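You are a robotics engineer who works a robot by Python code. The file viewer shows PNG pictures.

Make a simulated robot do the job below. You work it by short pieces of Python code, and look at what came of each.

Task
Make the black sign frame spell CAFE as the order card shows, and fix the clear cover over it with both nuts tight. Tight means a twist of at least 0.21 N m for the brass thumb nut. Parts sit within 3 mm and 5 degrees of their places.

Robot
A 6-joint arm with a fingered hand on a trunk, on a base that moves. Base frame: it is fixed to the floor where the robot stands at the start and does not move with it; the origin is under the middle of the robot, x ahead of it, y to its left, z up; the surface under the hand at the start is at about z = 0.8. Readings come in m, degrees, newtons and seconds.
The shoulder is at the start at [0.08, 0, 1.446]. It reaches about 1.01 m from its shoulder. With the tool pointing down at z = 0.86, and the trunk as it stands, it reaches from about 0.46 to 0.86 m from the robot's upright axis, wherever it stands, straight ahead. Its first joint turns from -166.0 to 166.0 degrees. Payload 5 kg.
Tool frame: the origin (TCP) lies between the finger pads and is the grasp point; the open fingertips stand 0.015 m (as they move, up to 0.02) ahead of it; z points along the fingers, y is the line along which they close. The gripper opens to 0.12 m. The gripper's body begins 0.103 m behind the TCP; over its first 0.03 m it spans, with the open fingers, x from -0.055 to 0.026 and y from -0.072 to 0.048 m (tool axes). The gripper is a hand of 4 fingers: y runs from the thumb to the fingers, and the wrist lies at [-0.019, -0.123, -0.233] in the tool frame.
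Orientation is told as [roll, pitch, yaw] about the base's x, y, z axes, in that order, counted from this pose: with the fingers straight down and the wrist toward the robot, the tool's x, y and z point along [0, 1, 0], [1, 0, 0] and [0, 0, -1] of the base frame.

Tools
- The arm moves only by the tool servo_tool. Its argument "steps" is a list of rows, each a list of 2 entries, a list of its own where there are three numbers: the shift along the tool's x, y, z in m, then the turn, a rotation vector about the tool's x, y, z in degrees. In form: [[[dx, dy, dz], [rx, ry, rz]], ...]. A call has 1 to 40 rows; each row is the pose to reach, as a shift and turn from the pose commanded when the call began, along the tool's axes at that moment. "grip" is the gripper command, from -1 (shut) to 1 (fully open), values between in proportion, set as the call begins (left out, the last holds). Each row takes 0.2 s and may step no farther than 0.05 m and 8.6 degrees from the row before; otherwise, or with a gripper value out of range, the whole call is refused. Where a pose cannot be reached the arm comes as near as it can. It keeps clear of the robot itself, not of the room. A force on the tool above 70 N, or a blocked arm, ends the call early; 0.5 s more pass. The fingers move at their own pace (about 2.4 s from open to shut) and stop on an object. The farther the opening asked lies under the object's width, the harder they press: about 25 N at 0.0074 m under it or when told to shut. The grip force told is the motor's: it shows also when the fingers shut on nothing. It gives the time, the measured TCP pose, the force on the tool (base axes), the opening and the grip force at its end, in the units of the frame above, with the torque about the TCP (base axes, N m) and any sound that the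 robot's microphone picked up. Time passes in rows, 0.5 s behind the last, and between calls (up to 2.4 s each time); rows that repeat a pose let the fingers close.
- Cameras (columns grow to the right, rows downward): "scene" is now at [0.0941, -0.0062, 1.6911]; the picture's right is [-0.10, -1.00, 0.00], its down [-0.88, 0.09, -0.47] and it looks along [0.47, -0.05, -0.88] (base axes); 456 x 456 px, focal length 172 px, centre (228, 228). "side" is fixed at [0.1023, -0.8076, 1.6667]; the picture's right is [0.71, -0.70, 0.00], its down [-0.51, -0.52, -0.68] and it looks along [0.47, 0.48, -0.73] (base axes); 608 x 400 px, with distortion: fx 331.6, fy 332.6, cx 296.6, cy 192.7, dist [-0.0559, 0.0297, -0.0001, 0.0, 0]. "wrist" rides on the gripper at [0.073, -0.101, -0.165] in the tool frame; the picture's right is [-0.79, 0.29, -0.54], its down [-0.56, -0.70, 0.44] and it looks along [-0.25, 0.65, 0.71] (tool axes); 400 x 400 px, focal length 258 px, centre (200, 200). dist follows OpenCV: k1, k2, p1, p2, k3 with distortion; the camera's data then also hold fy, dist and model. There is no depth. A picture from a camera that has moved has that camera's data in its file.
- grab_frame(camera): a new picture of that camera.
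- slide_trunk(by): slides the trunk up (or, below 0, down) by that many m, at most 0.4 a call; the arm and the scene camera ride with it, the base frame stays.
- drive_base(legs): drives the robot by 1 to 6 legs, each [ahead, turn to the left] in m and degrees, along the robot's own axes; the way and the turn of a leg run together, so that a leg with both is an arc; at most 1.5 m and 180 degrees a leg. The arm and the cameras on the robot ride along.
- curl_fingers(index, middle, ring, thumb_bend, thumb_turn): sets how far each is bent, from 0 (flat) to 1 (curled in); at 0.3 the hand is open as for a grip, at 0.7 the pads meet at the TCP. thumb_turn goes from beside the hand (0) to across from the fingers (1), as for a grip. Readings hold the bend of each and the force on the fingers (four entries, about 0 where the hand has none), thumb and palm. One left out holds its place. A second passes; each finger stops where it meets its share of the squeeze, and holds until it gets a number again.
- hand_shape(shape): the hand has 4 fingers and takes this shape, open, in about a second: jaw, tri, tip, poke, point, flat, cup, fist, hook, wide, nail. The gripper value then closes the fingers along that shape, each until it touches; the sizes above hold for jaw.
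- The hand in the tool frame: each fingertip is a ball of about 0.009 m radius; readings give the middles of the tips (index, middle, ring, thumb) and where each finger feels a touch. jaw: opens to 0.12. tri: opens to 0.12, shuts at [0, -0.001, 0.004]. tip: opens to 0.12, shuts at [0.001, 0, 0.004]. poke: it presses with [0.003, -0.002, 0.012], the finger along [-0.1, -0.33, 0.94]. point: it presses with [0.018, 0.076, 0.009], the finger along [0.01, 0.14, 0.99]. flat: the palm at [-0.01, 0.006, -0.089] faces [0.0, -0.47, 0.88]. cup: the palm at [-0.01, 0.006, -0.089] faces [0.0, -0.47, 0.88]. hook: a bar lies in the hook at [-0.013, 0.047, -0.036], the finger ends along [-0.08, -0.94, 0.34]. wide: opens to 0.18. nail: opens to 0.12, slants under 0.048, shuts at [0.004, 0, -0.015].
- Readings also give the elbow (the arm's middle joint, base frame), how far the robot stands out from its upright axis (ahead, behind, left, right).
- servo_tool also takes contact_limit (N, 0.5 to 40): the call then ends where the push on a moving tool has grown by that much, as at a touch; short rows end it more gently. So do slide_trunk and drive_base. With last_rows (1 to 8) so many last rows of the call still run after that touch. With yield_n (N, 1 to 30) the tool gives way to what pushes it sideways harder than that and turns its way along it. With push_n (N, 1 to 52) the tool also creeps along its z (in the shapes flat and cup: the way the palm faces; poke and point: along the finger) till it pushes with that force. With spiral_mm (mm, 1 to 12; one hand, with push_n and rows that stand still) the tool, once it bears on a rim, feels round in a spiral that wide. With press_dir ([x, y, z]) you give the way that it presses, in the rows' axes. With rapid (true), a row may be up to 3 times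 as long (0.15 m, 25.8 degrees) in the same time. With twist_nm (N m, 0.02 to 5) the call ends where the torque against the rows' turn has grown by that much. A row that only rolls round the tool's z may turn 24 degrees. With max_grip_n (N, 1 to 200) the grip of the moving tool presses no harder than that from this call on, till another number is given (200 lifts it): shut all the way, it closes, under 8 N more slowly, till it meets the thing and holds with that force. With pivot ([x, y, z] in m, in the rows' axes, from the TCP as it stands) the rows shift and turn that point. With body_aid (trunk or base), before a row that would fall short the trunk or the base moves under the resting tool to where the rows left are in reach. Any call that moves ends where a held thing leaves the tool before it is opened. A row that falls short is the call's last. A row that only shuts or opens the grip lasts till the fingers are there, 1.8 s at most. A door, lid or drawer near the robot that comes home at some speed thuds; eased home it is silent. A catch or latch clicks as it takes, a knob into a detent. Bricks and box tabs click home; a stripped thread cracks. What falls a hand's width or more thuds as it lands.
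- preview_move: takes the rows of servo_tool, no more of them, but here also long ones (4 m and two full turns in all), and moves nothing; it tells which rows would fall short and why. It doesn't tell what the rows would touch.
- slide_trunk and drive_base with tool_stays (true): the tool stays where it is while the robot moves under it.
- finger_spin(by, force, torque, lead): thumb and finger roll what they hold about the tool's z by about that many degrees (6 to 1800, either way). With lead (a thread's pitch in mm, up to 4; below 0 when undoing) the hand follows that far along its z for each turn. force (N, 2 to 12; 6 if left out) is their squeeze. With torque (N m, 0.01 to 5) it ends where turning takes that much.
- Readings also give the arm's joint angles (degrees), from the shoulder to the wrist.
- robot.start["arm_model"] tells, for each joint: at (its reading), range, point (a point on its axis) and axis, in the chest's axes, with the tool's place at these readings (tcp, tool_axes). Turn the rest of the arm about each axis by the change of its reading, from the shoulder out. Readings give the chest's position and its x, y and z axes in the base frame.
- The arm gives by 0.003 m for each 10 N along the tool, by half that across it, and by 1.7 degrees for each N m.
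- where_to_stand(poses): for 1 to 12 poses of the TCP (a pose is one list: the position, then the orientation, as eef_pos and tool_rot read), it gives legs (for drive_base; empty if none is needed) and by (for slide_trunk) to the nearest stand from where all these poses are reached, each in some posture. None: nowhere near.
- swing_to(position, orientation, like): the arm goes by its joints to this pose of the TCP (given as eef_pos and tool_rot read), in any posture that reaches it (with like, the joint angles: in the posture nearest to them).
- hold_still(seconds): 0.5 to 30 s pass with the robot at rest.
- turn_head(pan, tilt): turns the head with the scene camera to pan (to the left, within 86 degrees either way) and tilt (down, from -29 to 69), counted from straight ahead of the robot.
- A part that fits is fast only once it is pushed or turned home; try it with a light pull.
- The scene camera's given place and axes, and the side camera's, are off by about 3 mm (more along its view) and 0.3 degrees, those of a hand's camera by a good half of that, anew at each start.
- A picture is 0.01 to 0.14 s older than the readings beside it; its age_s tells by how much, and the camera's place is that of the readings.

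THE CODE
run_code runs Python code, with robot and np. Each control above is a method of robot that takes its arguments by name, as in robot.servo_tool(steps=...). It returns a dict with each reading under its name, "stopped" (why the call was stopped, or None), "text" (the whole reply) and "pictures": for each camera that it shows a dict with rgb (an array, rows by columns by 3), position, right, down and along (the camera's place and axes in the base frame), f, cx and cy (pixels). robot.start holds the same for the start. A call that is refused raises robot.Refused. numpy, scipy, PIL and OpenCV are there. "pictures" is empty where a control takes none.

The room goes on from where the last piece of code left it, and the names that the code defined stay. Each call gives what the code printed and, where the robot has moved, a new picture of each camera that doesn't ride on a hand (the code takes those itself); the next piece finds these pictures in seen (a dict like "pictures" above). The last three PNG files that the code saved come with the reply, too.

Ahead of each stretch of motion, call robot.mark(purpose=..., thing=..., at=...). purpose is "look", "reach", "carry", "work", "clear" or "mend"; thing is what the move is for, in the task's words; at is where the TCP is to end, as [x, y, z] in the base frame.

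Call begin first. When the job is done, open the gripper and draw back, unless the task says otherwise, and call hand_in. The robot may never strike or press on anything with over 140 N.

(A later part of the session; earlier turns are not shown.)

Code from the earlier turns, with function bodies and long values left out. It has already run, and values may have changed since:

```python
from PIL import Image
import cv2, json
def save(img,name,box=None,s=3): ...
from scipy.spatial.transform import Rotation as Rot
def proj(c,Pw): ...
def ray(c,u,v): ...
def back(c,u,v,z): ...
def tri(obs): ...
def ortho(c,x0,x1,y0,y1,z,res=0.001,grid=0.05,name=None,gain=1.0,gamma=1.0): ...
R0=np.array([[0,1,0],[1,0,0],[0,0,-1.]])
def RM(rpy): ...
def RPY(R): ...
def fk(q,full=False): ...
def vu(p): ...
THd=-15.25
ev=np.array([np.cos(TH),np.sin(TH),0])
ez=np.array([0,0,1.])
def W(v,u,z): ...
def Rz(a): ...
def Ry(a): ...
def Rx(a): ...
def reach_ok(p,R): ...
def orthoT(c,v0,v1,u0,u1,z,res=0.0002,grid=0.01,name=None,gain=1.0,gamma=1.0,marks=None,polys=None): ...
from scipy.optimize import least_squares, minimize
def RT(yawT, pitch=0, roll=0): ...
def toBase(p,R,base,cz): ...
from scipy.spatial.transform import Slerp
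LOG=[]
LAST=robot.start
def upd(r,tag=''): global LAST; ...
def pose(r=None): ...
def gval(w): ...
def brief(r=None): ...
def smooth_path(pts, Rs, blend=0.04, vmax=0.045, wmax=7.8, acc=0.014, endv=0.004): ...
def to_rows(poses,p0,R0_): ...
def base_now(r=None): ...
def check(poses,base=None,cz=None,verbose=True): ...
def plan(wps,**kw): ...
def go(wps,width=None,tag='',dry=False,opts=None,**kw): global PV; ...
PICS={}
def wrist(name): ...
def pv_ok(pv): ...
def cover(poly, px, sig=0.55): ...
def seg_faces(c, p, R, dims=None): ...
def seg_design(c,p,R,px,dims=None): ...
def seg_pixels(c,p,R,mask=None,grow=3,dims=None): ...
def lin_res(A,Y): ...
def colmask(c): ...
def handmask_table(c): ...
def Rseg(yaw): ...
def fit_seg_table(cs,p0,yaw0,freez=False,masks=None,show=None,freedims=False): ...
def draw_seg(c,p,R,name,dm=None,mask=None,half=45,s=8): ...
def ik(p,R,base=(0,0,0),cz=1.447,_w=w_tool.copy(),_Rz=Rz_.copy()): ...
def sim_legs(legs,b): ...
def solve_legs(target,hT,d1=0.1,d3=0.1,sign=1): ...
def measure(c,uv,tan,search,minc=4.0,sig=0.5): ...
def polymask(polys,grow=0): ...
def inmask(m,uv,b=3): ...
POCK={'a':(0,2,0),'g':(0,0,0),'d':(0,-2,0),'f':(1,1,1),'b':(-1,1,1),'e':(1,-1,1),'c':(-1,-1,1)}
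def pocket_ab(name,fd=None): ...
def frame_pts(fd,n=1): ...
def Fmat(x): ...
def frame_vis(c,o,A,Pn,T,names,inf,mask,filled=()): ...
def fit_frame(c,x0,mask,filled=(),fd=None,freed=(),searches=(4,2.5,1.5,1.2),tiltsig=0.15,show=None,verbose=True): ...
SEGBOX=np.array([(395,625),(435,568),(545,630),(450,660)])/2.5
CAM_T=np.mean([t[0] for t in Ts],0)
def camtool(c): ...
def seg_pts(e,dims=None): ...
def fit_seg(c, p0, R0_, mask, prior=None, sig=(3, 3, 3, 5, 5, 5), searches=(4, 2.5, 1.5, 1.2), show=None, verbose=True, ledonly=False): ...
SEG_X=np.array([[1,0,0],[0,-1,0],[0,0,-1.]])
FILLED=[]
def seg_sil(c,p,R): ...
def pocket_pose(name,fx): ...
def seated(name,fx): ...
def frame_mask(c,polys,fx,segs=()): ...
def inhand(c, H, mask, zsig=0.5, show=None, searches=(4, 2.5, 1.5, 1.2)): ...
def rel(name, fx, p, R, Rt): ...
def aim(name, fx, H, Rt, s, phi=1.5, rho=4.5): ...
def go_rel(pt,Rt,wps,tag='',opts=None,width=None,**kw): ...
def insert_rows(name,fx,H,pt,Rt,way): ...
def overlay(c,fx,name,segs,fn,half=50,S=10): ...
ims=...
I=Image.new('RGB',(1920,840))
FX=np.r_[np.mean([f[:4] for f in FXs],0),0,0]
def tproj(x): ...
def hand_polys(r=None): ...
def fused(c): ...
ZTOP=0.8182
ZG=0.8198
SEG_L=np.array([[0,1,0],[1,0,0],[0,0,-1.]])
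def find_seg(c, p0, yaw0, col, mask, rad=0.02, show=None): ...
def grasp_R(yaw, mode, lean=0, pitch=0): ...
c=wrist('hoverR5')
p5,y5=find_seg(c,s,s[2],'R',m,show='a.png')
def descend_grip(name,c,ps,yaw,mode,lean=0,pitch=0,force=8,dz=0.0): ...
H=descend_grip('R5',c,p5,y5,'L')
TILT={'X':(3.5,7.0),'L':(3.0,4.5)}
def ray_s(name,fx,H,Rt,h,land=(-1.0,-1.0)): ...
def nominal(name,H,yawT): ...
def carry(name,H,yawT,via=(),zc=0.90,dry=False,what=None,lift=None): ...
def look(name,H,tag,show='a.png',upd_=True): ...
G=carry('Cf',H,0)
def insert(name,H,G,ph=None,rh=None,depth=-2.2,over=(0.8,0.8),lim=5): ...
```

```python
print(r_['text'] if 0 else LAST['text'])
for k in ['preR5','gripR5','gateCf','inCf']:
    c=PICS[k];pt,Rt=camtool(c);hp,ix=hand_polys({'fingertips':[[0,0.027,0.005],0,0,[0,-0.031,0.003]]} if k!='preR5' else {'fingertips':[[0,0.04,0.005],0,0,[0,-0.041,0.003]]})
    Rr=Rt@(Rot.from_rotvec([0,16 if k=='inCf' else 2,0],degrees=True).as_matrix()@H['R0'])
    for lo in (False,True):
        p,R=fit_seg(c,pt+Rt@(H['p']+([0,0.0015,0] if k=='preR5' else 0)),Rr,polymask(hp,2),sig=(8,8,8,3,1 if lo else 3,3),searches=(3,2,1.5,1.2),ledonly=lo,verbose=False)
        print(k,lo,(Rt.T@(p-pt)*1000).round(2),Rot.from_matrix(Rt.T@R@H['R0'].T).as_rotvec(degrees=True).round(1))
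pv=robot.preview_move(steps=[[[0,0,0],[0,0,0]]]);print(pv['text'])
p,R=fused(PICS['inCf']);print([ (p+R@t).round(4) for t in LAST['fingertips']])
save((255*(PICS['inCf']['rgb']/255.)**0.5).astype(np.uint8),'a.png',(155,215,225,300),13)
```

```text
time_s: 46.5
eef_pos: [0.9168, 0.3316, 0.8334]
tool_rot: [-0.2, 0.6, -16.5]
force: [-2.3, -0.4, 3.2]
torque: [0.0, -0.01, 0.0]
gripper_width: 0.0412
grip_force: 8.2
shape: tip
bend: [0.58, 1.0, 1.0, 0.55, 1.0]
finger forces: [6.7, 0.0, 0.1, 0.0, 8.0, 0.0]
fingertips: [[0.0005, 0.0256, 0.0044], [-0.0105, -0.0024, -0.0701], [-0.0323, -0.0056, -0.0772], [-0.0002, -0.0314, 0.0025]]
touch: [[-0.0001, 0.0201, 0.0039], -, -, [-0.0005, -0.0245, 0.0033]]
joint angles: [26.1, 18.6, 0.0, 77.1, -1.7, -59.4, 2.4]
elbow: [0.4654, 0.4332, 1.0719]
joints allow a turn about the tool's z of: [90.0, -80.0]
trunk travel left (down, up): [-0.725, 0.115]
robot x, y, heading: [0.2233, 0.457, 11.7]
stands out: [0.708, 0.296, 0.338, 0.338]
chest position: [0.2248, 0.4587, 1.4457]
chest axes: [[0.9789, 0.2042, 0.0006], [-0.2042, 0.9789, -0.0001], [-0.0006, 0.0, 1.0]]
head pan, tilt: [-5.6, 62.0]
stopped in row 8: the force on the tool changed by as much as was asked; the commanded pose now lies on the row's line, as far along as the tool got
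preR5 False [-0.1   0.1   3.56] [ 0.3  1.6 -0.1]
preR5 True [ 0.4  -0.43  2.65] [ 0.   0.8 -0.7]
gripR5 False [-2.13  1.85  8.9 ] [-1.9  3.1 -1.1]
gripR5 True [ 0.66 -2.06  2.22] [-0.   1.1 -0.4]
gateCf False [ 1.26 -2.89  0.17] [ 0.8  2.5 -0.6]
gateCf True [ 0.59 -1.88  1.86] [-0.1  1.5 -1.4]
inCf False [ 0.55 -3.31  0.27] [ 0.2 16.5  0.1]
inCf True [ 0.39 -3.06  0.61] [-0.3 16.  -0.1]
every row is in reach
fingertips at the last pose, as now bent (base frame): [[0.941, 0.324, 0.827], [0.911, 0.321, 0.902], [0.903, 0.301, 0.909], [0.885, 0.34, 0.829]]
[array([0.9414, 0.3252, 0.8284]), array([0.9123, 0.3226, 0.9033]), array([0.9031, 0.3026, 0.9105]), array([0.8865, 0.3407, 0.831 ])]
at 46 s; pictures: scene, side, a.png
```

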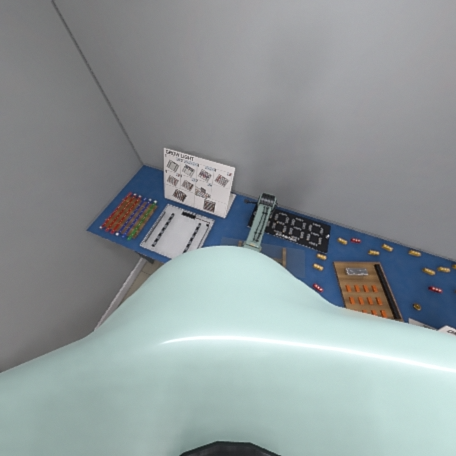

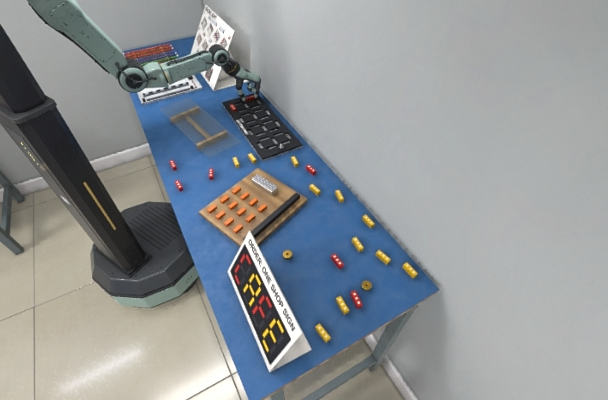

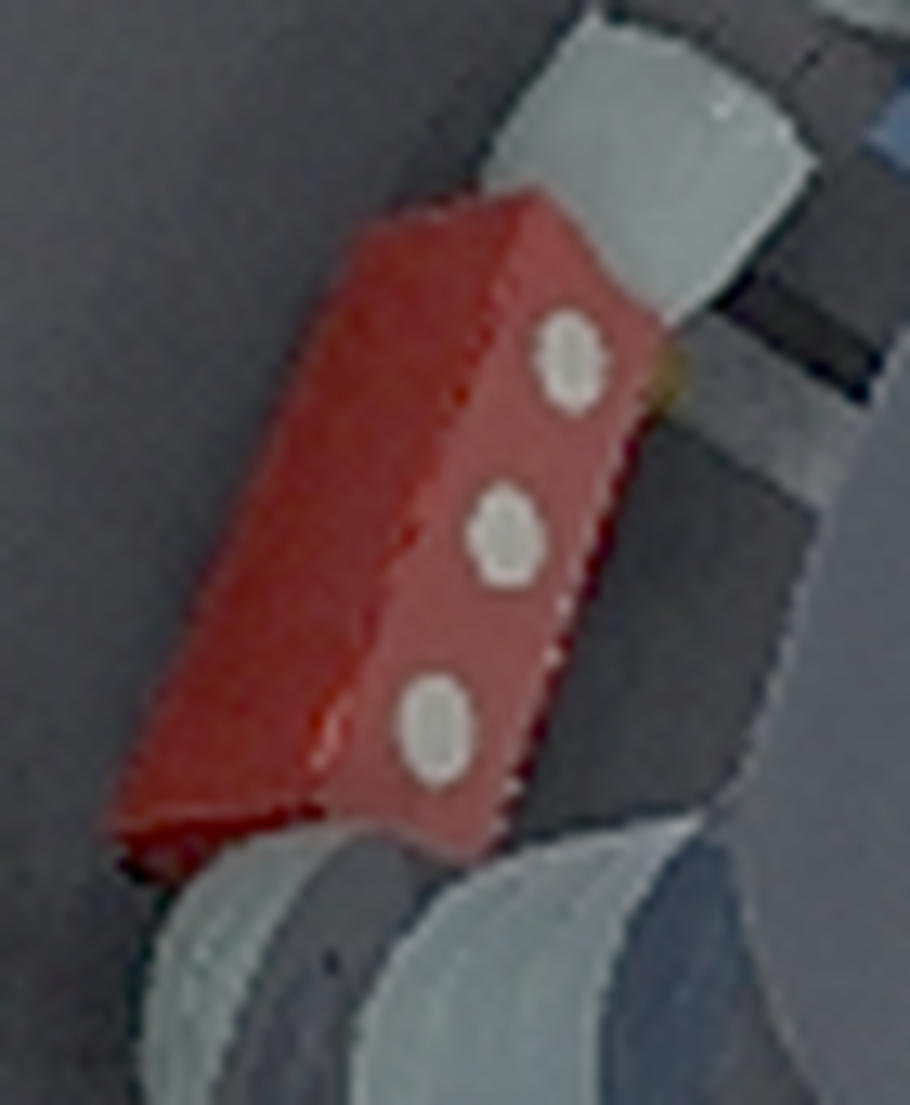

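```python
def fit_seg(c,p0,R0_,mask,prior=None,sig=(3,3,3,5,5,5),searches=(4,2.5,1.5,1.2),show=None,verbose=True,ledonly=False,extra=None,edgew=1.0):
    pp,Rp=prior or (p0,R0_);x=np.r_[Rp.T@(p0-pp)*1000,Rot.from_matrix(Rp.T@R0_).as_rotvec(degrees=True),0.];sig=np.r_[sig,0.3]
    def un(x): return pp+Rp@x[:3]/1000,Rp@Rot.from_rotvec(x[3:6],degrees=True).as_matrix()
    for s in searches:
        p,R=un(x);Pn,T,nl=seg_pts(R.T@(c['position']-p));N=np.zeros_like(Pn);N[nl:]=np.cross(T[nl:],[0,0,1])
        X=p+Pn@R.T;uv=proj(c,X);tan=proj(c,X+1e-4*T@R.T)-uv;tan/=np.linalg.norm(tan,axis=1)[:,None];ok=~inmask(mask,uv)
        if ledonly: ok[:nl]=False
        m,n,w,off=measure(c,uv[ok],tan[ok],s);w=w*np.where(np.arange(len(Pn))<nl,edgew,1.0)[ok]
        def f(x):
            p,R=un(x);q=proj(c,p+(Pn+N*x[6]/1000)[ok]@R.T);r=((q-m)*n).sum(1);fs=max(0.3,s/4)
            return np.r_[w*np.sign(r)*fs*np.sqrt(np.log1p((r/fs)**2)),0.35*x/sig,0.35*np.array(extra(p,R) if extra else [])]
        xs=x.copy();sol=least_squares(lambda d:f(xs+d-1),np.ones(7),diff_step=1e-3);x=xs+sol.x-1
    p,R=un(x);res=((proj(c,p+(Pn+N*x[6]/1000)[ok]@R.T)-m)*n).sum(1)[w>0];cov=np.linalg.pinv(sol.jac.T@sol.jac)*0.35**2
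    if verbose: print('seg',x.round(2),'n',len(res),'mad',np.median(np.abs(res)).round(3),'sd',np.sqrt(np.diag(cov)).round(2))
    if show is not None: draw_seg({**c,'rgb':(255*(c['rgb']/255.)**0.6).astype(np.uint8)},p,R,show,half=42,s=8)
    return p,R
def pinch_y(r=None):
    r=r or LAST;ft=r['fingertips'];y=(ft[0][1]+ft[3][1])/2+0.00015;t=r.get('touch')
    if t and t[0] is not None and t[3] is not None and abs(t[0][2]-ft[0][2])<0.002 and abs(t[3][2]-ft[3][2])<0.002: y=0.55*y+0.45*((t[0][1]+t[3][1])/2-0.00035)
    return y
def inhand(c,H,mask,zsig=0.7,show=None,searches=(4,2.5,1.5,1.2)):
    pt,Rt=camtool(c);y=pinch_y()
    def ex(p,R):
        q=Rt.T@(p-pt);u=Rt.T@R[:,2];return [((q+u*(0.004-q[2])/u[2])[1]-y)*1000/0.4]
    p,R=fit_seg(c,pt+Rt@H['p'],Rt@H['R'],mask,prior=(pt+Rt@H['p0'],Rt@H['R0']),sig=(3,3,zsig,12,5,5),show=show,searches=searches,extra=ex,edgew=0.7)
    H['p']=Rt.T@(p-pt);H['R']=Rt.T@R
    print('  in hand',(H['p']*1000).round(2),Rot.from_matrix(H['R']@H['R0'].T).as_rotvec(degrees=True).round(2),'pinch y',round(y*1000,2));return p,R
H['R']=Rot.from_rotvec([0,16,0],degrees=True).as_matrix()@H['R0'];H['p0'][2]=0.0018
G=look('Cf',H,'stuck',show=None)
def line_s(h,ph,rh,kx,ky,clip=0.8):
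    return (min(clip,-kx*(h-7*np.sin(np.radians(rh)))),min(clip,-ky*(h-22*np.sin(np.radians(ph)))),h)
TILT['L']=(2.5,7.0);KK={'L':(0.65,0.6),'X':(0.55,0.7)}
ph,rh=TILT['L'];kx,ky=KK['L']
robot.mark(purpose='mend',thing='red segment that caught on the rim of its pocket',at=[float(x) for x in aim('Cf',G['fx'],H,G['Rt'],(0,0,-2),ph,rh)[0]])
w1=(G['pt']+[0,0,0.006]-0.0015*ev,G['Rt']);w2=aim('Cf',G['fx'],H,G['Rt'],line_s(15,ph,rh,kx,ky),ph,rh);w3=aim('Cf',G['fx'],H,G['Rt'],line_s(6.5,ph,rh,kx,ky),ph,rh)
sl=Slerp([0,1],Rot.from_matrix([w1[1],w2[1]]))
poses=[((G['pt']+w1[0])/2,G['Rt']),w1]+[(w1[0]+(w2[0]-w1[0])*t,sl(t).as_matrix()) for t in (0.3,0.7,1,1)]+[(w2[0]+(w3[0]-w2[0])*t,w3[1]) for t in (0.4,0.75,1)]
print(RPY(w3[1]),line_s(6.5,ph,rh,kx,ky))
r=upd(robot.servo_tool(steps=to_rows(poses,G['pt'],G['Rt'])),'regate Cf');brief()
G=look('Cf',H,'gate2')
```

```text
seg [-1.21 -0.17  0.31 16.45 -0.65  0.27 -0.06] n 82 mad 0.122 sd [0.28 0.22 0.47 1.07 0.7  0.56 0.07]
  in hand [ 0.02 -2.56  1.49] [-0.69 16.45 -0.3 ] pinch y -2.66
frame [834.12 168.32 815.51 -15.64   0.03  -0.16] n 189 mad 0.106 sd [0.06 0.11 0.09 0.03 0.05 0.08]
  against pocket [ 0.7  -2.81  0.39] tilts, yaw [ 0.1  16.44  0.82]
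[ -9.6663   3.1063 -15.7967] (np.float64(-3.6704944875065793), np.float64(-3.3242240867775648), 6.5)
t 48.6 vu [0.7934 0.5645] z 0.8379 rot [-9.0, 3.5, -15.4] F [0.9, 0.6, 0.3] w 0.041 gf 7.4 stop None snd []
seg [-1.05  0.23  0.16 12.1  -0.74  0.19  0.01] n 78 mad 0.152 sd [0.28 0.22 0.47 1.04 0.84 0.61 0.07]
  in hand [ 0.42 -2.4   1.64] [-0.77 12.1  -0.21] pinch y -2.36
frame [835.2  169.33 814.57 -15.65   0.07   0.  ] n 254 mad 0.124 sd [0.06 0.13 0.1  0.03 0.03 0.07]
  against pocket [-2.79 -2.7   4.68] tilts, yaw [ 2.57  3.28 -0.25]
at 49 s; pictures: scene, side, a.png
```

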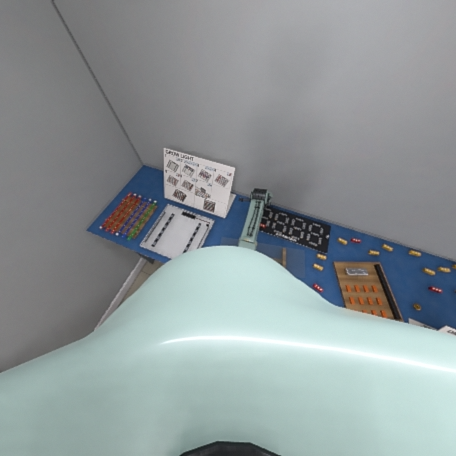

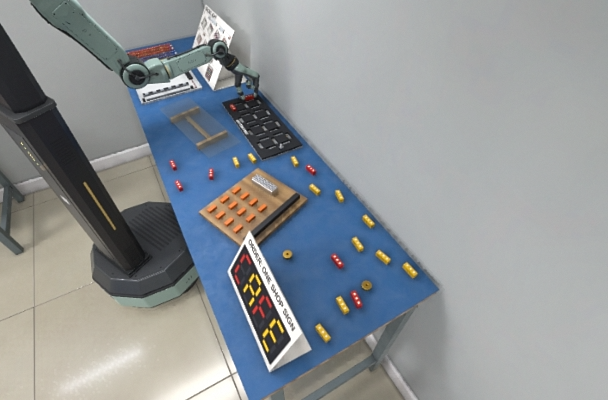

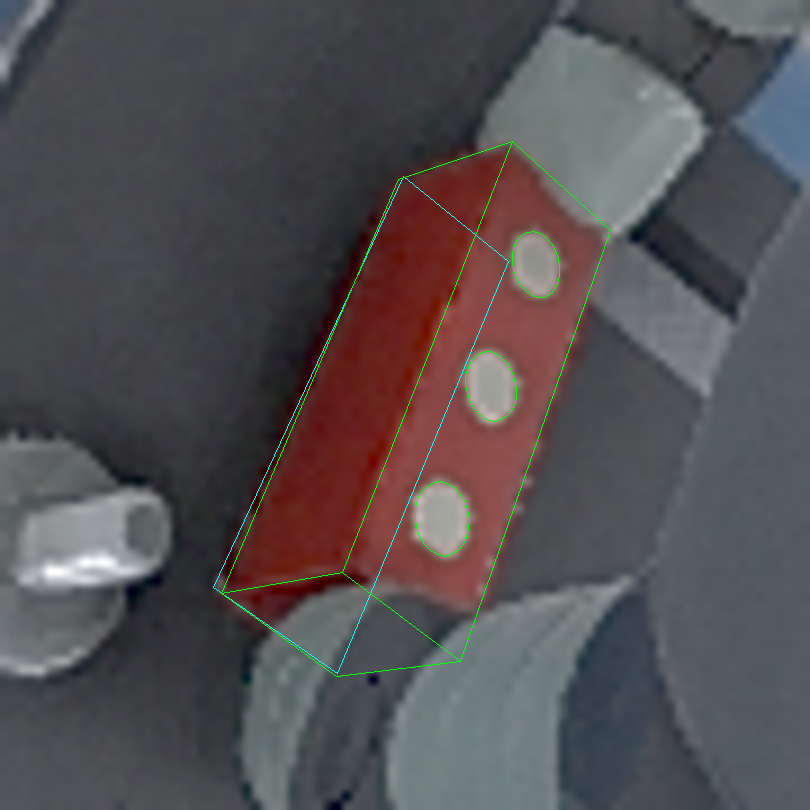

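```python
def shift_rows(name,H,G,way):
    # translation only: way = [(sx,sy,h,n rows)]
    _,_,B,_=rel(name,G['fx'],np.zeros(3),G['Rt']@H['R'],G['Rt']);rows=[];prev=G['s']
    for w in way:
        s=np.array(w[:3],float)
        for k in range(1,w[3]+1):
            d=G['Rt'].T@B@(prev+(s-prev)*k/w[3]-G['s'])/1000;rows.append([[float(x) for x in d],[0.,0.,0.]])
        prev=s
    return rows
ph,rh=G['ang'][:2];tg=line_s(2.6,ph,rh,0.65,0.7);print(tg)
r=upd(robot.servo_tool(steps=shift_rows('Cf',H,G,[(*tg,2)])),'step Cf');brief()
G=look('Cf',H,'gate3')
```

```text
(np.float64(-1.429657467669428), np.float64(-1.1286248984092346), 2.6)
t 49.3 vu [0.7938 0.5602] z 0.8363 rot [-9.0, 3.5, -15.4] F [0.7, 0.0, -0.3] w 0.041 gf 8.2 stop None snd []
seg [-1.08  0.28  0.21 11.84 -0.67  0.12 -0.01] n 78 mad 0.159 sd [0.28 0.22 0.47 0.98 0.83 0.58 0.07]
  in hand [ 0.47 -2.43  1.59] [-0.7  11.84 -0.14] pinch y -2.46
frame [834.33 168.91 815.77 -15.77  -0.01   0.08] n 253 mad 0.111 sd [0.06 0.12 0.09 0.03 0.04 0.07]
  against pocket [-2.7   0.05  2.74] tilts, yaw [ 2.59  3.08 -0.2 ]
at 49 s; pictures: scene, side, a.png
```

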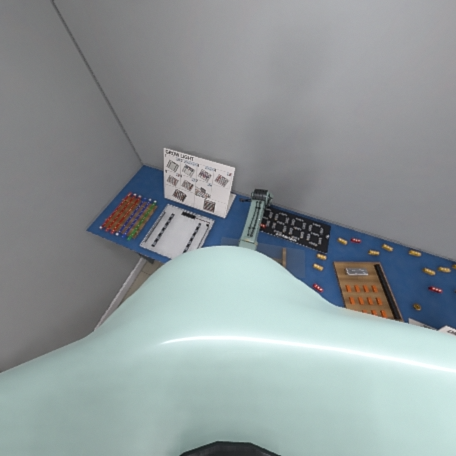

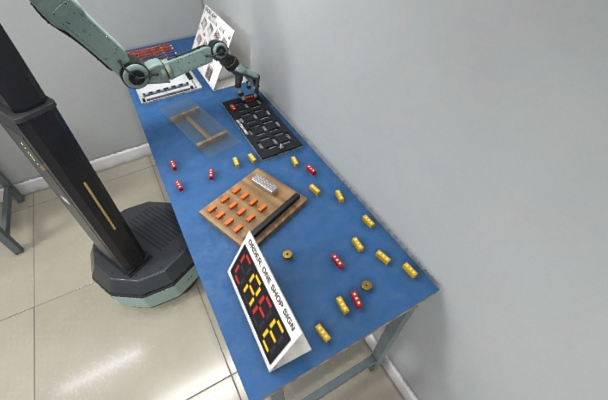

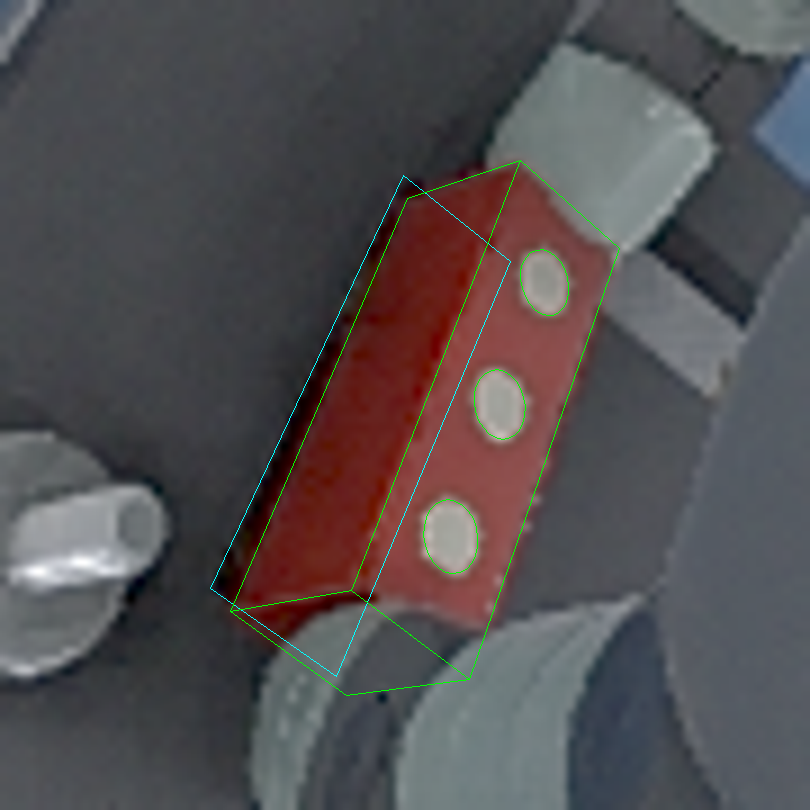

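```python
r=upd(robot.hold_still(seconds=0.5),'hold');brief();print(r['joint angles'],r['chest position'],r['chest axes'])
G=look('Cf',H,'gate4',show=None)
for tag,l in LOG[-5:]: print(tag,l['joint angles'],l['chest position'],l['chest axes'][2],l['elbow'])
pv=robot.preview_move(steps=[[[0,0,0],[0,0,0]]]);print(pv['text'])
p,R=fused(G['c']);print([ (p+R@t).round(4) for t in LAST['fingertips']])
```

```text
t 49.8 vu [0.7938 0.5602] z 0.8365 rot [-9.0, 3.4, -15.5] F [-0.6, -0.8, -0.3] w 0.041 gf 8.0 stop None snd []
[22.3, 20.2, 0.0, 76.1, -11.1, -63.4, 3.7] [0.2258, 0.4585, 1.4457] [[0.979, 0.2041, -0.0001], [-0.2041, 0.979, 0.0001], [0.0001, -0.0001, 1.0]]
seg [-1.07  0.25  0.2  11.9  -0.68  0.15  0.01] n 76 mad 0.156 sd [0.28 0.22 0.47 1.05 0.84 0.6  0.07]
  in hand [ 0.44 -2.42  1.6 ] [-0.71 11.9  -0.17] pinch y -2.45
frame [834.37 169.   815.82 -15.76   0.     0.06] n 252 mad 0.117 sd [0.06 0.12 0.1  0.03 0.04 0.07]
  against pocket [-2.59  0.09  2.8 ] tilts, yaw [ 2.56  3.13 -0.21]
gate Cf [27.1, 19.1, 0.0, 77.3, 1.7, -61.9, 1.2] [0.2254, 0.4587, 1.4457] [-0.0002, 0.0001, 1.0] [0.467, 0.4303, 1.0718]
insert Cf [26.1, 18.6, 0.0, 77.1, -1.7, -59.4, 2.4] [0.2248, 0.4587, 1.4457] [-0.0006, 0.0, 1.0] [0.4654, 0.4332, 1.0719]
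regate Cf [22.0, 20.2, 0.0, 76.4, -11.3, -63.9, 4.0] [0.2258, 0.4585, 1.4457] [0.0001, -0.0001, 1.0] [0.4778, 0.4439, 1.075]
step Cf [22.3, 20.2, 0.0, 76.1, -11.1, -63.5, 3.7] [0.2258, 0.4584, 1.4457] [0.0002, -0.0001, 1.0] [0.4764, 0.4409, 1.0784]
hold [22.3, 20.2, 0.0, 76.1, -11.1, -63.4, 3.7] [0.2258, 0.4585, 1.4457] [0.0001, -0.0001, 1.0] [0.4764, 0.4409, 1.0784]
every row is in reach
fingertips at the last pose, as now bent (base frame): [[0.939, 0.326, 0.831], [0.916, 0.334, 0.907], [0.909, 0.314, 0.918], [0.885, 0.343, 0.835]]
[array([0.9384, 0.326 , 0.8303]), array([0.916 , 0.333 , 0.9072]), array([0.9081, 0.3141, 0.9178]), array([0.8843, 0.3415, 0.8354])]
at 50 s; pictures: scene, side
```

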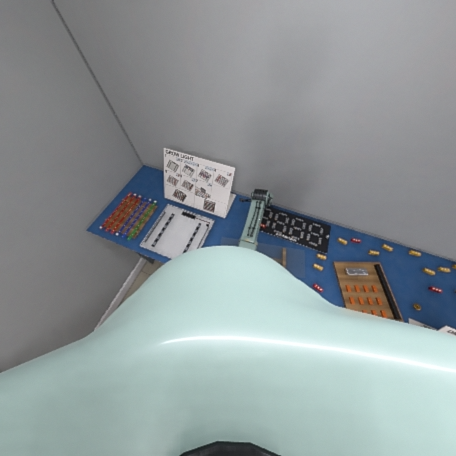

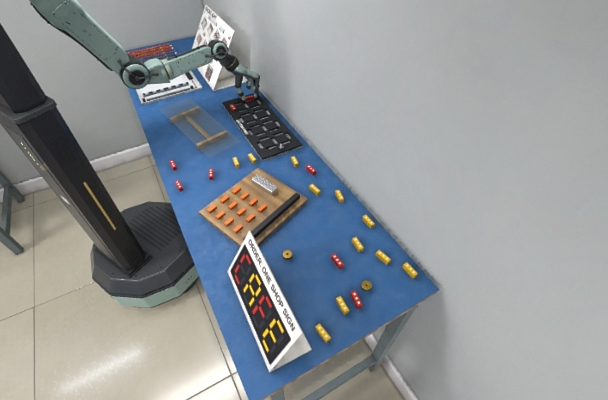

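```python
STEPS=[]
def step(name,H,G,way,lim=None,tag='step',show='a.png',**o):
    rows=shift_rows(name,H,G,way);q0=np.array(LAST['joint angles'])
    if lim: o['contact_limit']=lim
    r=upd(robot.servo_tool(steps=rows,**o),tag+' '+name);brief();print('  ',r.get('touch'),r['finger forces'],'dq',(np.array(r['joint angles'])-q0).round(1))
    b,cz=base_now();print('   asked dq',(ik(G['pt']+G['Rt']@rows[-1][0],G['Rt'],b,cz)[0]-ik(G['pt'],G['Rt'],b,cz)[0]).round(2))
    G2=look(name,H,tag+str(len(STEPS)),show=show);STEPS.append((name,G['s'],np.array(way[-1][:3]),G2['s'],r['stopped'],r['force']));print('   error',(G2['s']-way[-1][:3]).round(2));return G2
G=step('Cf',H,G,[(-1.2,0.1,0.6,3)],lim=2.5)
```

```text
t 50.6 vu [0.7943 0.5612] z 0.8348 rot [-9.0, 3.4, -15.5] F [0.5, 0.3, -0.4] w 0.041 gf 7.9 stop None snd []
   [[-0.0002, 0.0204, 0.0035], None, None, [0.0007, -0.024, 0.003]] [7.1, 0.0, 0.0, 0.1, 7.1, 0.0] dq [ 0.   0.   0.  -0.2 -0.1  0.2  0.1]
   asked dq [ 0.01  0.22  0.   -0.7  -0.04  0.48  0.09]
seg [-1.01  0.21  0.13 11.95 -0.77  0.19  0.  ] n 78 mad 0.152 sd [0.28 0.22 0.47 1.   0.81 0.58 0.07]
  in hand [ 0.41 -2.36  1.67] [-0.8  11.95 -0.21] pinch y -2.34
frame [834.25 168.72 813.91 -15.65   0.06   0.1 ] n 252 mad 0.116 sd [0.06 0.12 0.09 0.03 0.04 0.07]
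  against pocket [-2.61  0.04  1.62] tilts, yaw [ 2.44  3.21 -0.26]
   error [-1.41 -0.06  1.02]
at 51 s; pictures: scene, side, a.png
```

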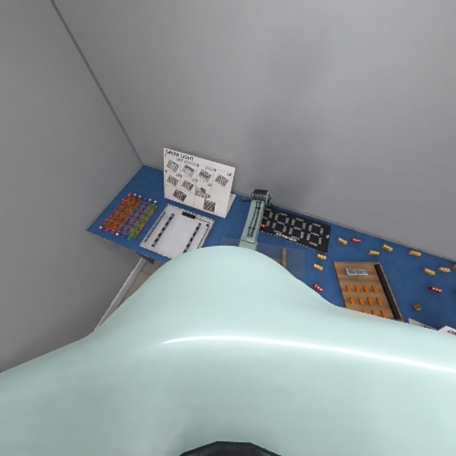

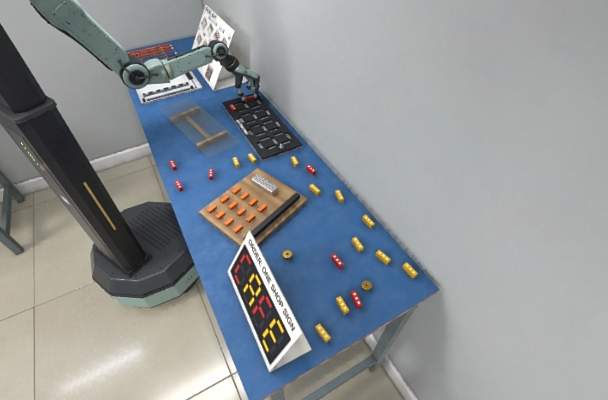

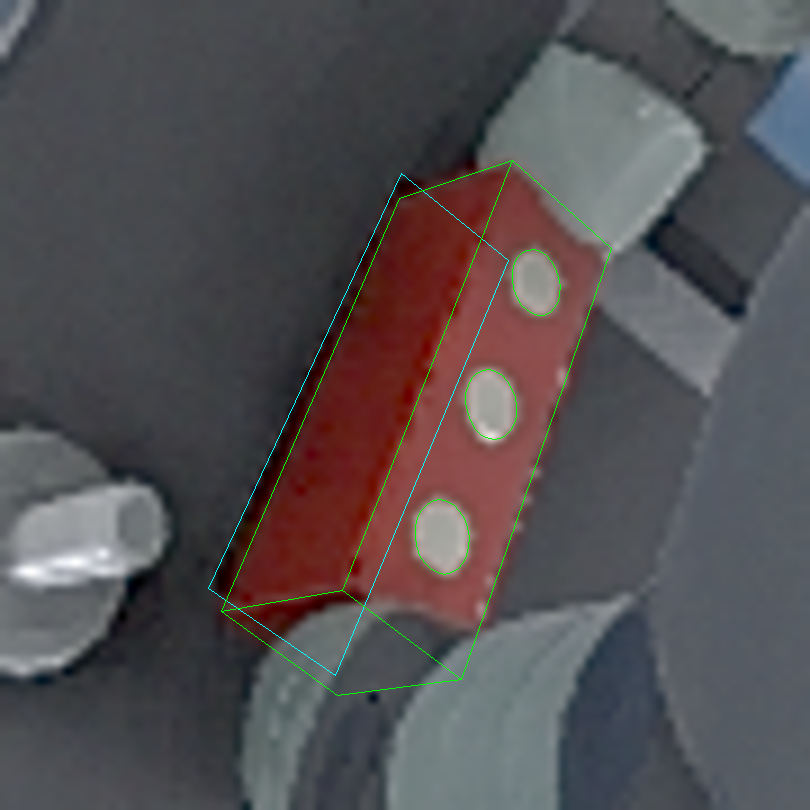

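```python
G=step('Cf',H,G,[(-0.2,0.05,0.3,2)],lim=3)
```

```text
t 51.3 vu [0.796  0.5632] z 0.8324 rot [-9.0, 3.4, -15.6] F [-0.9, -0.6, 2.2] w 0.041 gf 7.4 stop None snd []
   [[0.0017, 0.0219, 0.0071], None, None, [0.0012, -0.0238, 0.0033]] [9.3, 0.0, 0.0, 0.1, 7.4, 0.0] dq [ 0.   0.4  0.  -0.8 -0.1  0.5  0.2]
   asked dq [ 0.02  0.38  0.   -0.8  -0.03  0.42  0.06]
seg [-1.    0.3   0.33 10.49 -0.38 -0.03 -0.05] n 79 mad 0.145 sd [0.28 0.21 0.47 1.12 0.75 0.56 0.07]
  in hand [ 0.5  -2.35  1.47] [-0.41 10.49  0.02] pinch y -2.5
frame [833.98 168.58 814.17 -15.63   0.03   0.01] n 247 mad 0.106 sd [0.06 0.12 0.09 0.02 0.03 0.07]
  against pocket [-0.18 -0.18  0.53] tilts, yaw [2.83 1.68 0.  ]
   error [ 0.02 -0.23  0.23]
at 51 s; pictures: scene, side, a.png
```

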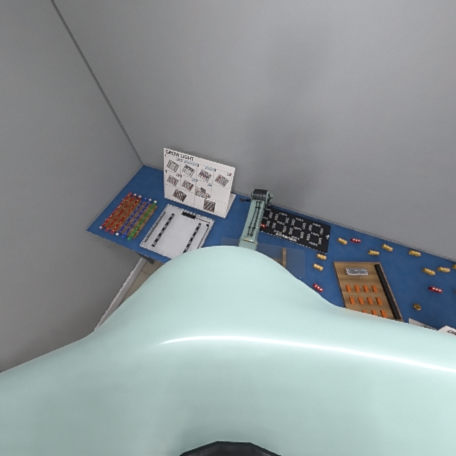

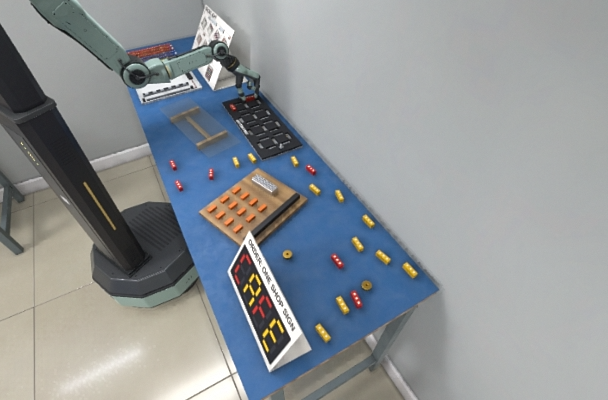

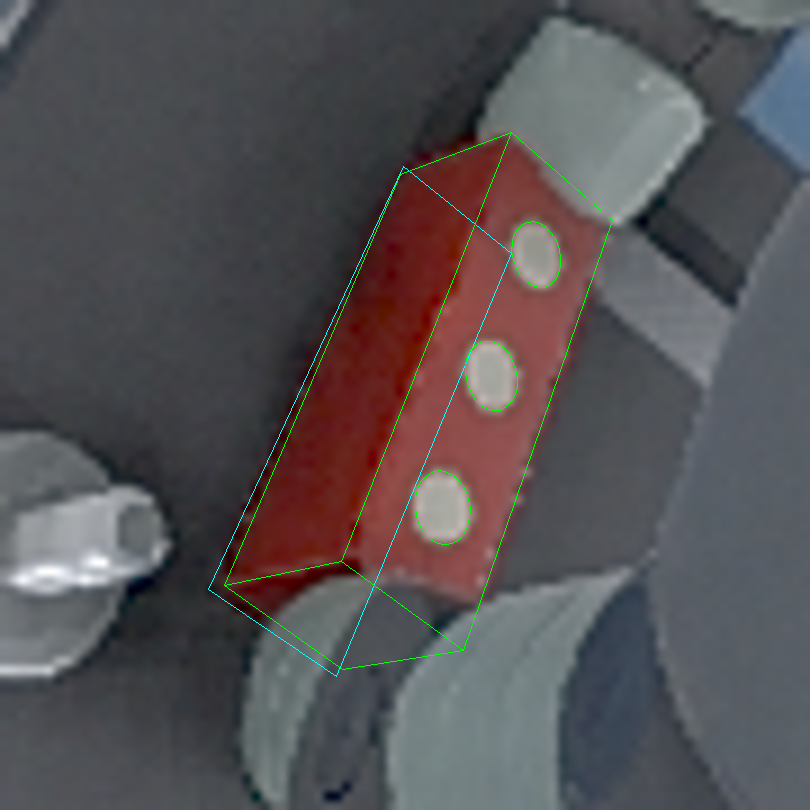

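```python
G=step('Cf',H,G,[(0.4,-0.1,0.5,1)],show=None)
def release(name,H,G,width=None,rise=0.012):
    width=width or (0.0215 if H['mode']=='X' else 0.052)
    up=G['Rt'].T@ez
    robot.mark(purpose='clear',thing=('red' if H['name'][0]=='R' else 'yellow')+' segment',at=[float(x) for x in G['pt']+[0,0,rise]])
    rows=[[[float(x) for x in up*d],[0.,0.,0.]] for d in (0,0.0015,rise*0.55,rise)]
    r=upd(robot.servo_tool(steps=rows,grip=gval(width)),'release '+name);brief();print('  ',r['fingertips'][0],r['fingertips'][3])
    return check_seat(name)
def check_seat(name,show='a.png'):
    c=wrist('seat'+name);hp,ix=hand_polys();fx=fit_frame(c,FX,frame_mask(c,hp+[ix],FX,[seated(name,FX)]),filled=FILLED+[name])
    p0,R0_=seated(name,fx);p,R=fit_seg(c,p0,R0_,polymask(hp+[ix],2),sig=(0.3,0.3,3,3,3,0.5),searches=(3,2,1.5,1.2),ledonly=True)
    print('  seated? offset',(R0_.T@(p-p0)*1000).round(2),Rot.from_matrix(R0_.T@R).as_rotvec(degrees=True).round(1))
    overlay(c,fx,name,[(p0,R0_)],show,half=45,S=9);return c
if abs(G['s'][1])<0.45 and G['s'][0]>-0.2: release('Cf',H,G)
```

```text
t 52.0 vu [0.7971 0.5629] z 0.8339 rot [-9.0, 3.4, -15.4] F [-2.7, 1.8, 1.6] w 0.0395 gf 8.1 stop None snd []
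   [[0.0015, 0.0211, 0.0055], None, None, [-0.0001, -0.0244, 0.0027]] [7.0, 0.1, 0.0, 0.0, 7.4, 0.1] dq [ 0.   0.1  0.  -0.2  0.1 -0.1 -0.1]
   asked dq [ 0.01  0.09  0.   -0.14  0.    0.05 -0.  ]
seg [-1.25  0.29  0.19 11.19 -0.39  0.15 -0.03] n 83 mad 0.141 sd [0.28 0.21 0.47 1.07 0.69 0.5  0.06]
  in hand [ 0.48 -2.6   1.61] [-0.42 11.19 -0.17] pinch y -2.69
frame [833.94 168.64 815.22 -15.72  -0.03   0.03] n 242 mad 0.116 sd [0.06 0.12 0.1  0.02 0.03 0.07]
  against pocket [ 0.31 -0.16  0.55] tilts, yaw [ 2.88  2.41 -0.22]
   error [-0.09 -0.06  0.05]
t 54.1 vu [0.7989 0.5623] z 0.8432 rot [-9.0, 3.4, -15.4] F [0.0, 0.0, 0.4] w 0.054 gf 0.1 stop None snd []
   [0.0002, 0.0358, 0.005] [-0.0004, -0.0375, 0.0042]
frame [835.72 168.43 815.18 -15.61   0.08  -0.07] n 253 mad 0.126 sd [0.05 0.11 0.09 0.02 0.02 0.06]
seg [ 0.05 -0.02  1.95  0.01  0.2  -0.06 -0.03] n 30 mad 0.075 sd [0.2  0.22 0.41 2.49 0.75 0.39 0.07]
  seated? offset [ 0.05 -0.02  1.95] [ 0.   0.2 -0.1]
at 54 s; pictures: scene, side, a.png
```

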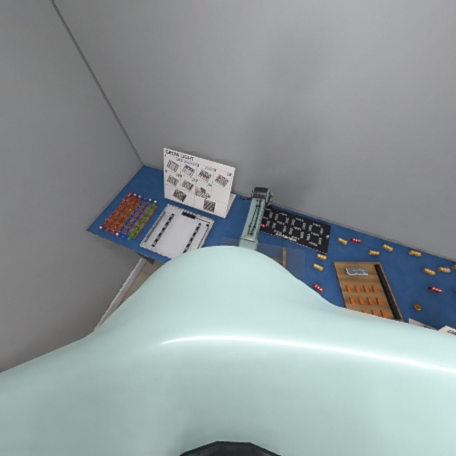

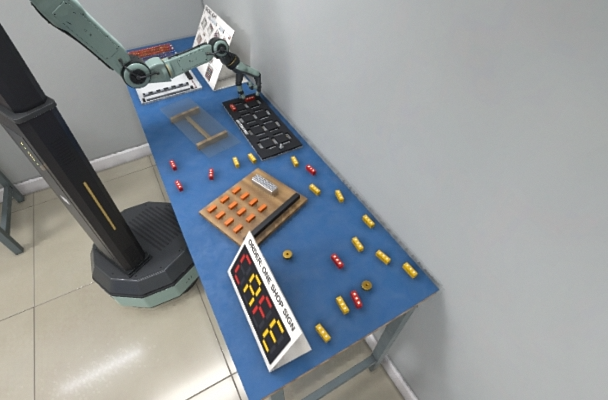

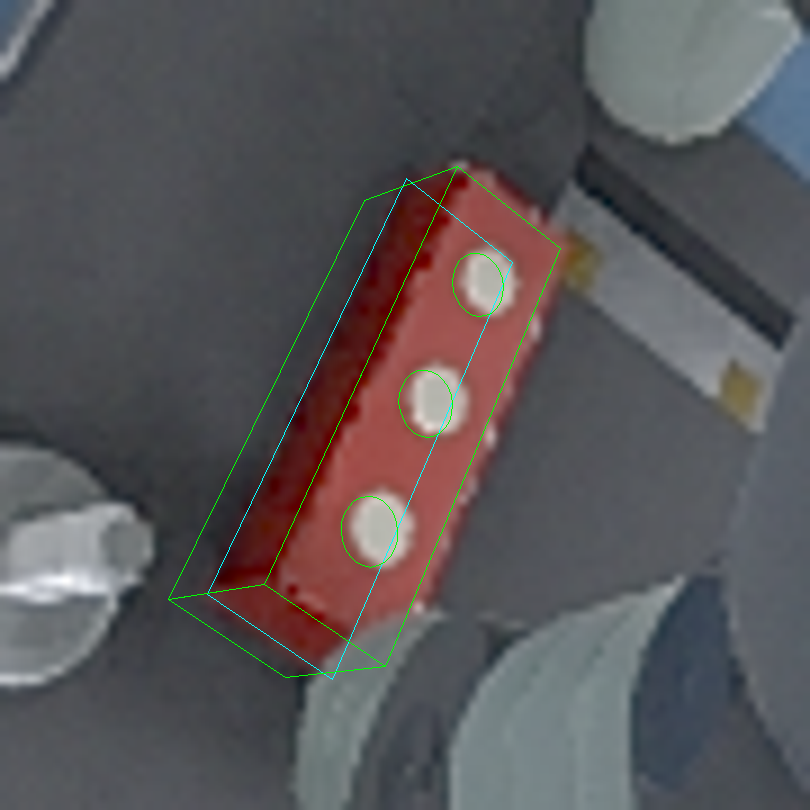

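```python
FILLED.append('Cf')
def anchored(c,fx):
    # the same picture with its camera moved so that the frame stands at FX
    o,A=Fmat(fx);o0,A0=Fmat(FX);M=A0@A.T;d=dict(c);d['position']=o0+M@(c['position']-o)
    for k in ('right','down','along'): d[k]=M@c[k]
    return d
AN={}
for k,fl in [('hoverCd',[]),('gateCd',[]),('openCd',['Cd']),('gateCf',['Cd','Cf']),('gate2Cf',['Cd','Cf']),('seatCf',['Cd','Cf'])]:
    c=PICS[k];ft={'fingertips':[[0,0.027,0.005],0,0,[0,-0.031,0.003]]} if 'Cf' in k else {'fingertips':[[0,0.016,0.005],0,0,[0,-0.016,0.003]]};hp,ix=hand_polys(ft)
    m=polymask(hp+[ix,SEGBOX]+[seg_sil(c,*seated(n,FX)) for n in fl],4);AN[k]=anchored(c,fit_frame(c,FX,m,filled=fl,verbose=False))
def blob(c,X,rad=5):
    uv=proj(c,X)
    for _ in range(4):
        t=np.linspace(0,2*np.pi,24,endpoint=False);d=np.stack([np.cos(t),np.sin(t)],1);rr=0.003*c['f']/((X-c['position'])@c['along'])*0.92
        m,n,w,off=measure(c,uv+rr*d,np.stack([-d[:,1],d[:,0]],1),2.0);e=cv2.fitEllipse(m[w>0].astype(np.float32));uv=np.array(e[0])
    return uv
o,A=Fmat(FX)
p0,R0_=seated('Cd',FX)
for i in (-1,0,1):
    X=p0+R0_[:,0]*0.013*i+[0,0,0.001];obs=[(AN[k],*blob(AN[k],X)) for k in ('openCd','gateCf','gate2Cf','seatCf')]
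    q,res=tri(obs);print(i,(A.T@(q-o)*1000).round(2),np.round(res,2))
print(np.array(pocket_ab('Cd'))*1000)
ims=[]
for k in AN:
    c=AN[k];uv=proj(c,o+A@[0.21,0,0.012]).round().astype(int);ims.append(Image.fromarray((255*(c['rgb']/255.)**0.6).astype(np.uint8)).crop((uv[0]-25,uv[1]-25,uv[0]+25,uv[1]+25)).resize((500,500),Image.BICUBIC));print(k,uv-25)
I=Image.new('RGB',(1500,1000));[I.paste(m,(500*(i%3),500*(i//3))) for i,m in enumerate(ims)];I.save('a.png')
save(PICS['seatCf'],'b.png',None,3)
```

```text
Traceback (most recent call last):
  File "code41", line 21, in <module>
    X=p0+R0_[:,0]*0.013*i+[0,0,0.001];obs=[(AN[k],*blob(AN[k],X)) for k in ('openCd','gateCf','gate2Cf','seatCf')]
                                                   ~~~~^^^^^^^^^
  File "code41", line 16, in blob
    m,n,w,off=measure(c,uv+rr*d,np.stack([-d[:,1],d[:,0]],1),2.0);e=cv2.fitEllipse(m[w>0].astype(np.float32));uv=np.array(e[0])
                                                                    ~~~~~~~~~~~~~~^^^^^^^^^^^^^^^^^^^^^^^^^^^
cv2.error: OpenCV(4.12.0) /io/opencv/modules/imgproc/src/shapedescr.cpp:361: error: (-201:Incorrect size of input array) There should be at least 5 points to fit the ellipse in function 'fitEllipseNoDirect'
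at 54 s; pictures: none, as the robot has not moved
```

```python
ims=[]
for k in AN:
    c=AN[k];uv=proj(c,o+A@[0.21,0,0.012]).round().astype(int);ims.append(Image.fromarray((255*(c['rgb']/255.)**0.6).astype(np.uint8)).crop((uv[0]-25,uv[1]-25,uv[0]+25,uv[1]+25)).resize((500,500),Image.BICUBIC));print(k,uv-25,proj(c,p0))
I=Image.new('RGB',(1500,1000));[I.paste(m,(500*(i%3),500*(i//3))) for i,m in enumerate(ims)];I.save('a.png')
save(PICS['seatCf'],'b.png',None,3)
```

```text
hoverCd [120 160] [168.5675 273.724 ]
gateCd [132 136] [188.8758 252.26  ]
openCd [129 135] [185.6021 254.6016]
gateCf [120 251] [180.6796 416.793 ]
gate2Cf [119 249] [167.7034 413.3574]
seatCf [110 254] [157.0601 418.9354]
at 54 s; pictures: a.png, b.png
```

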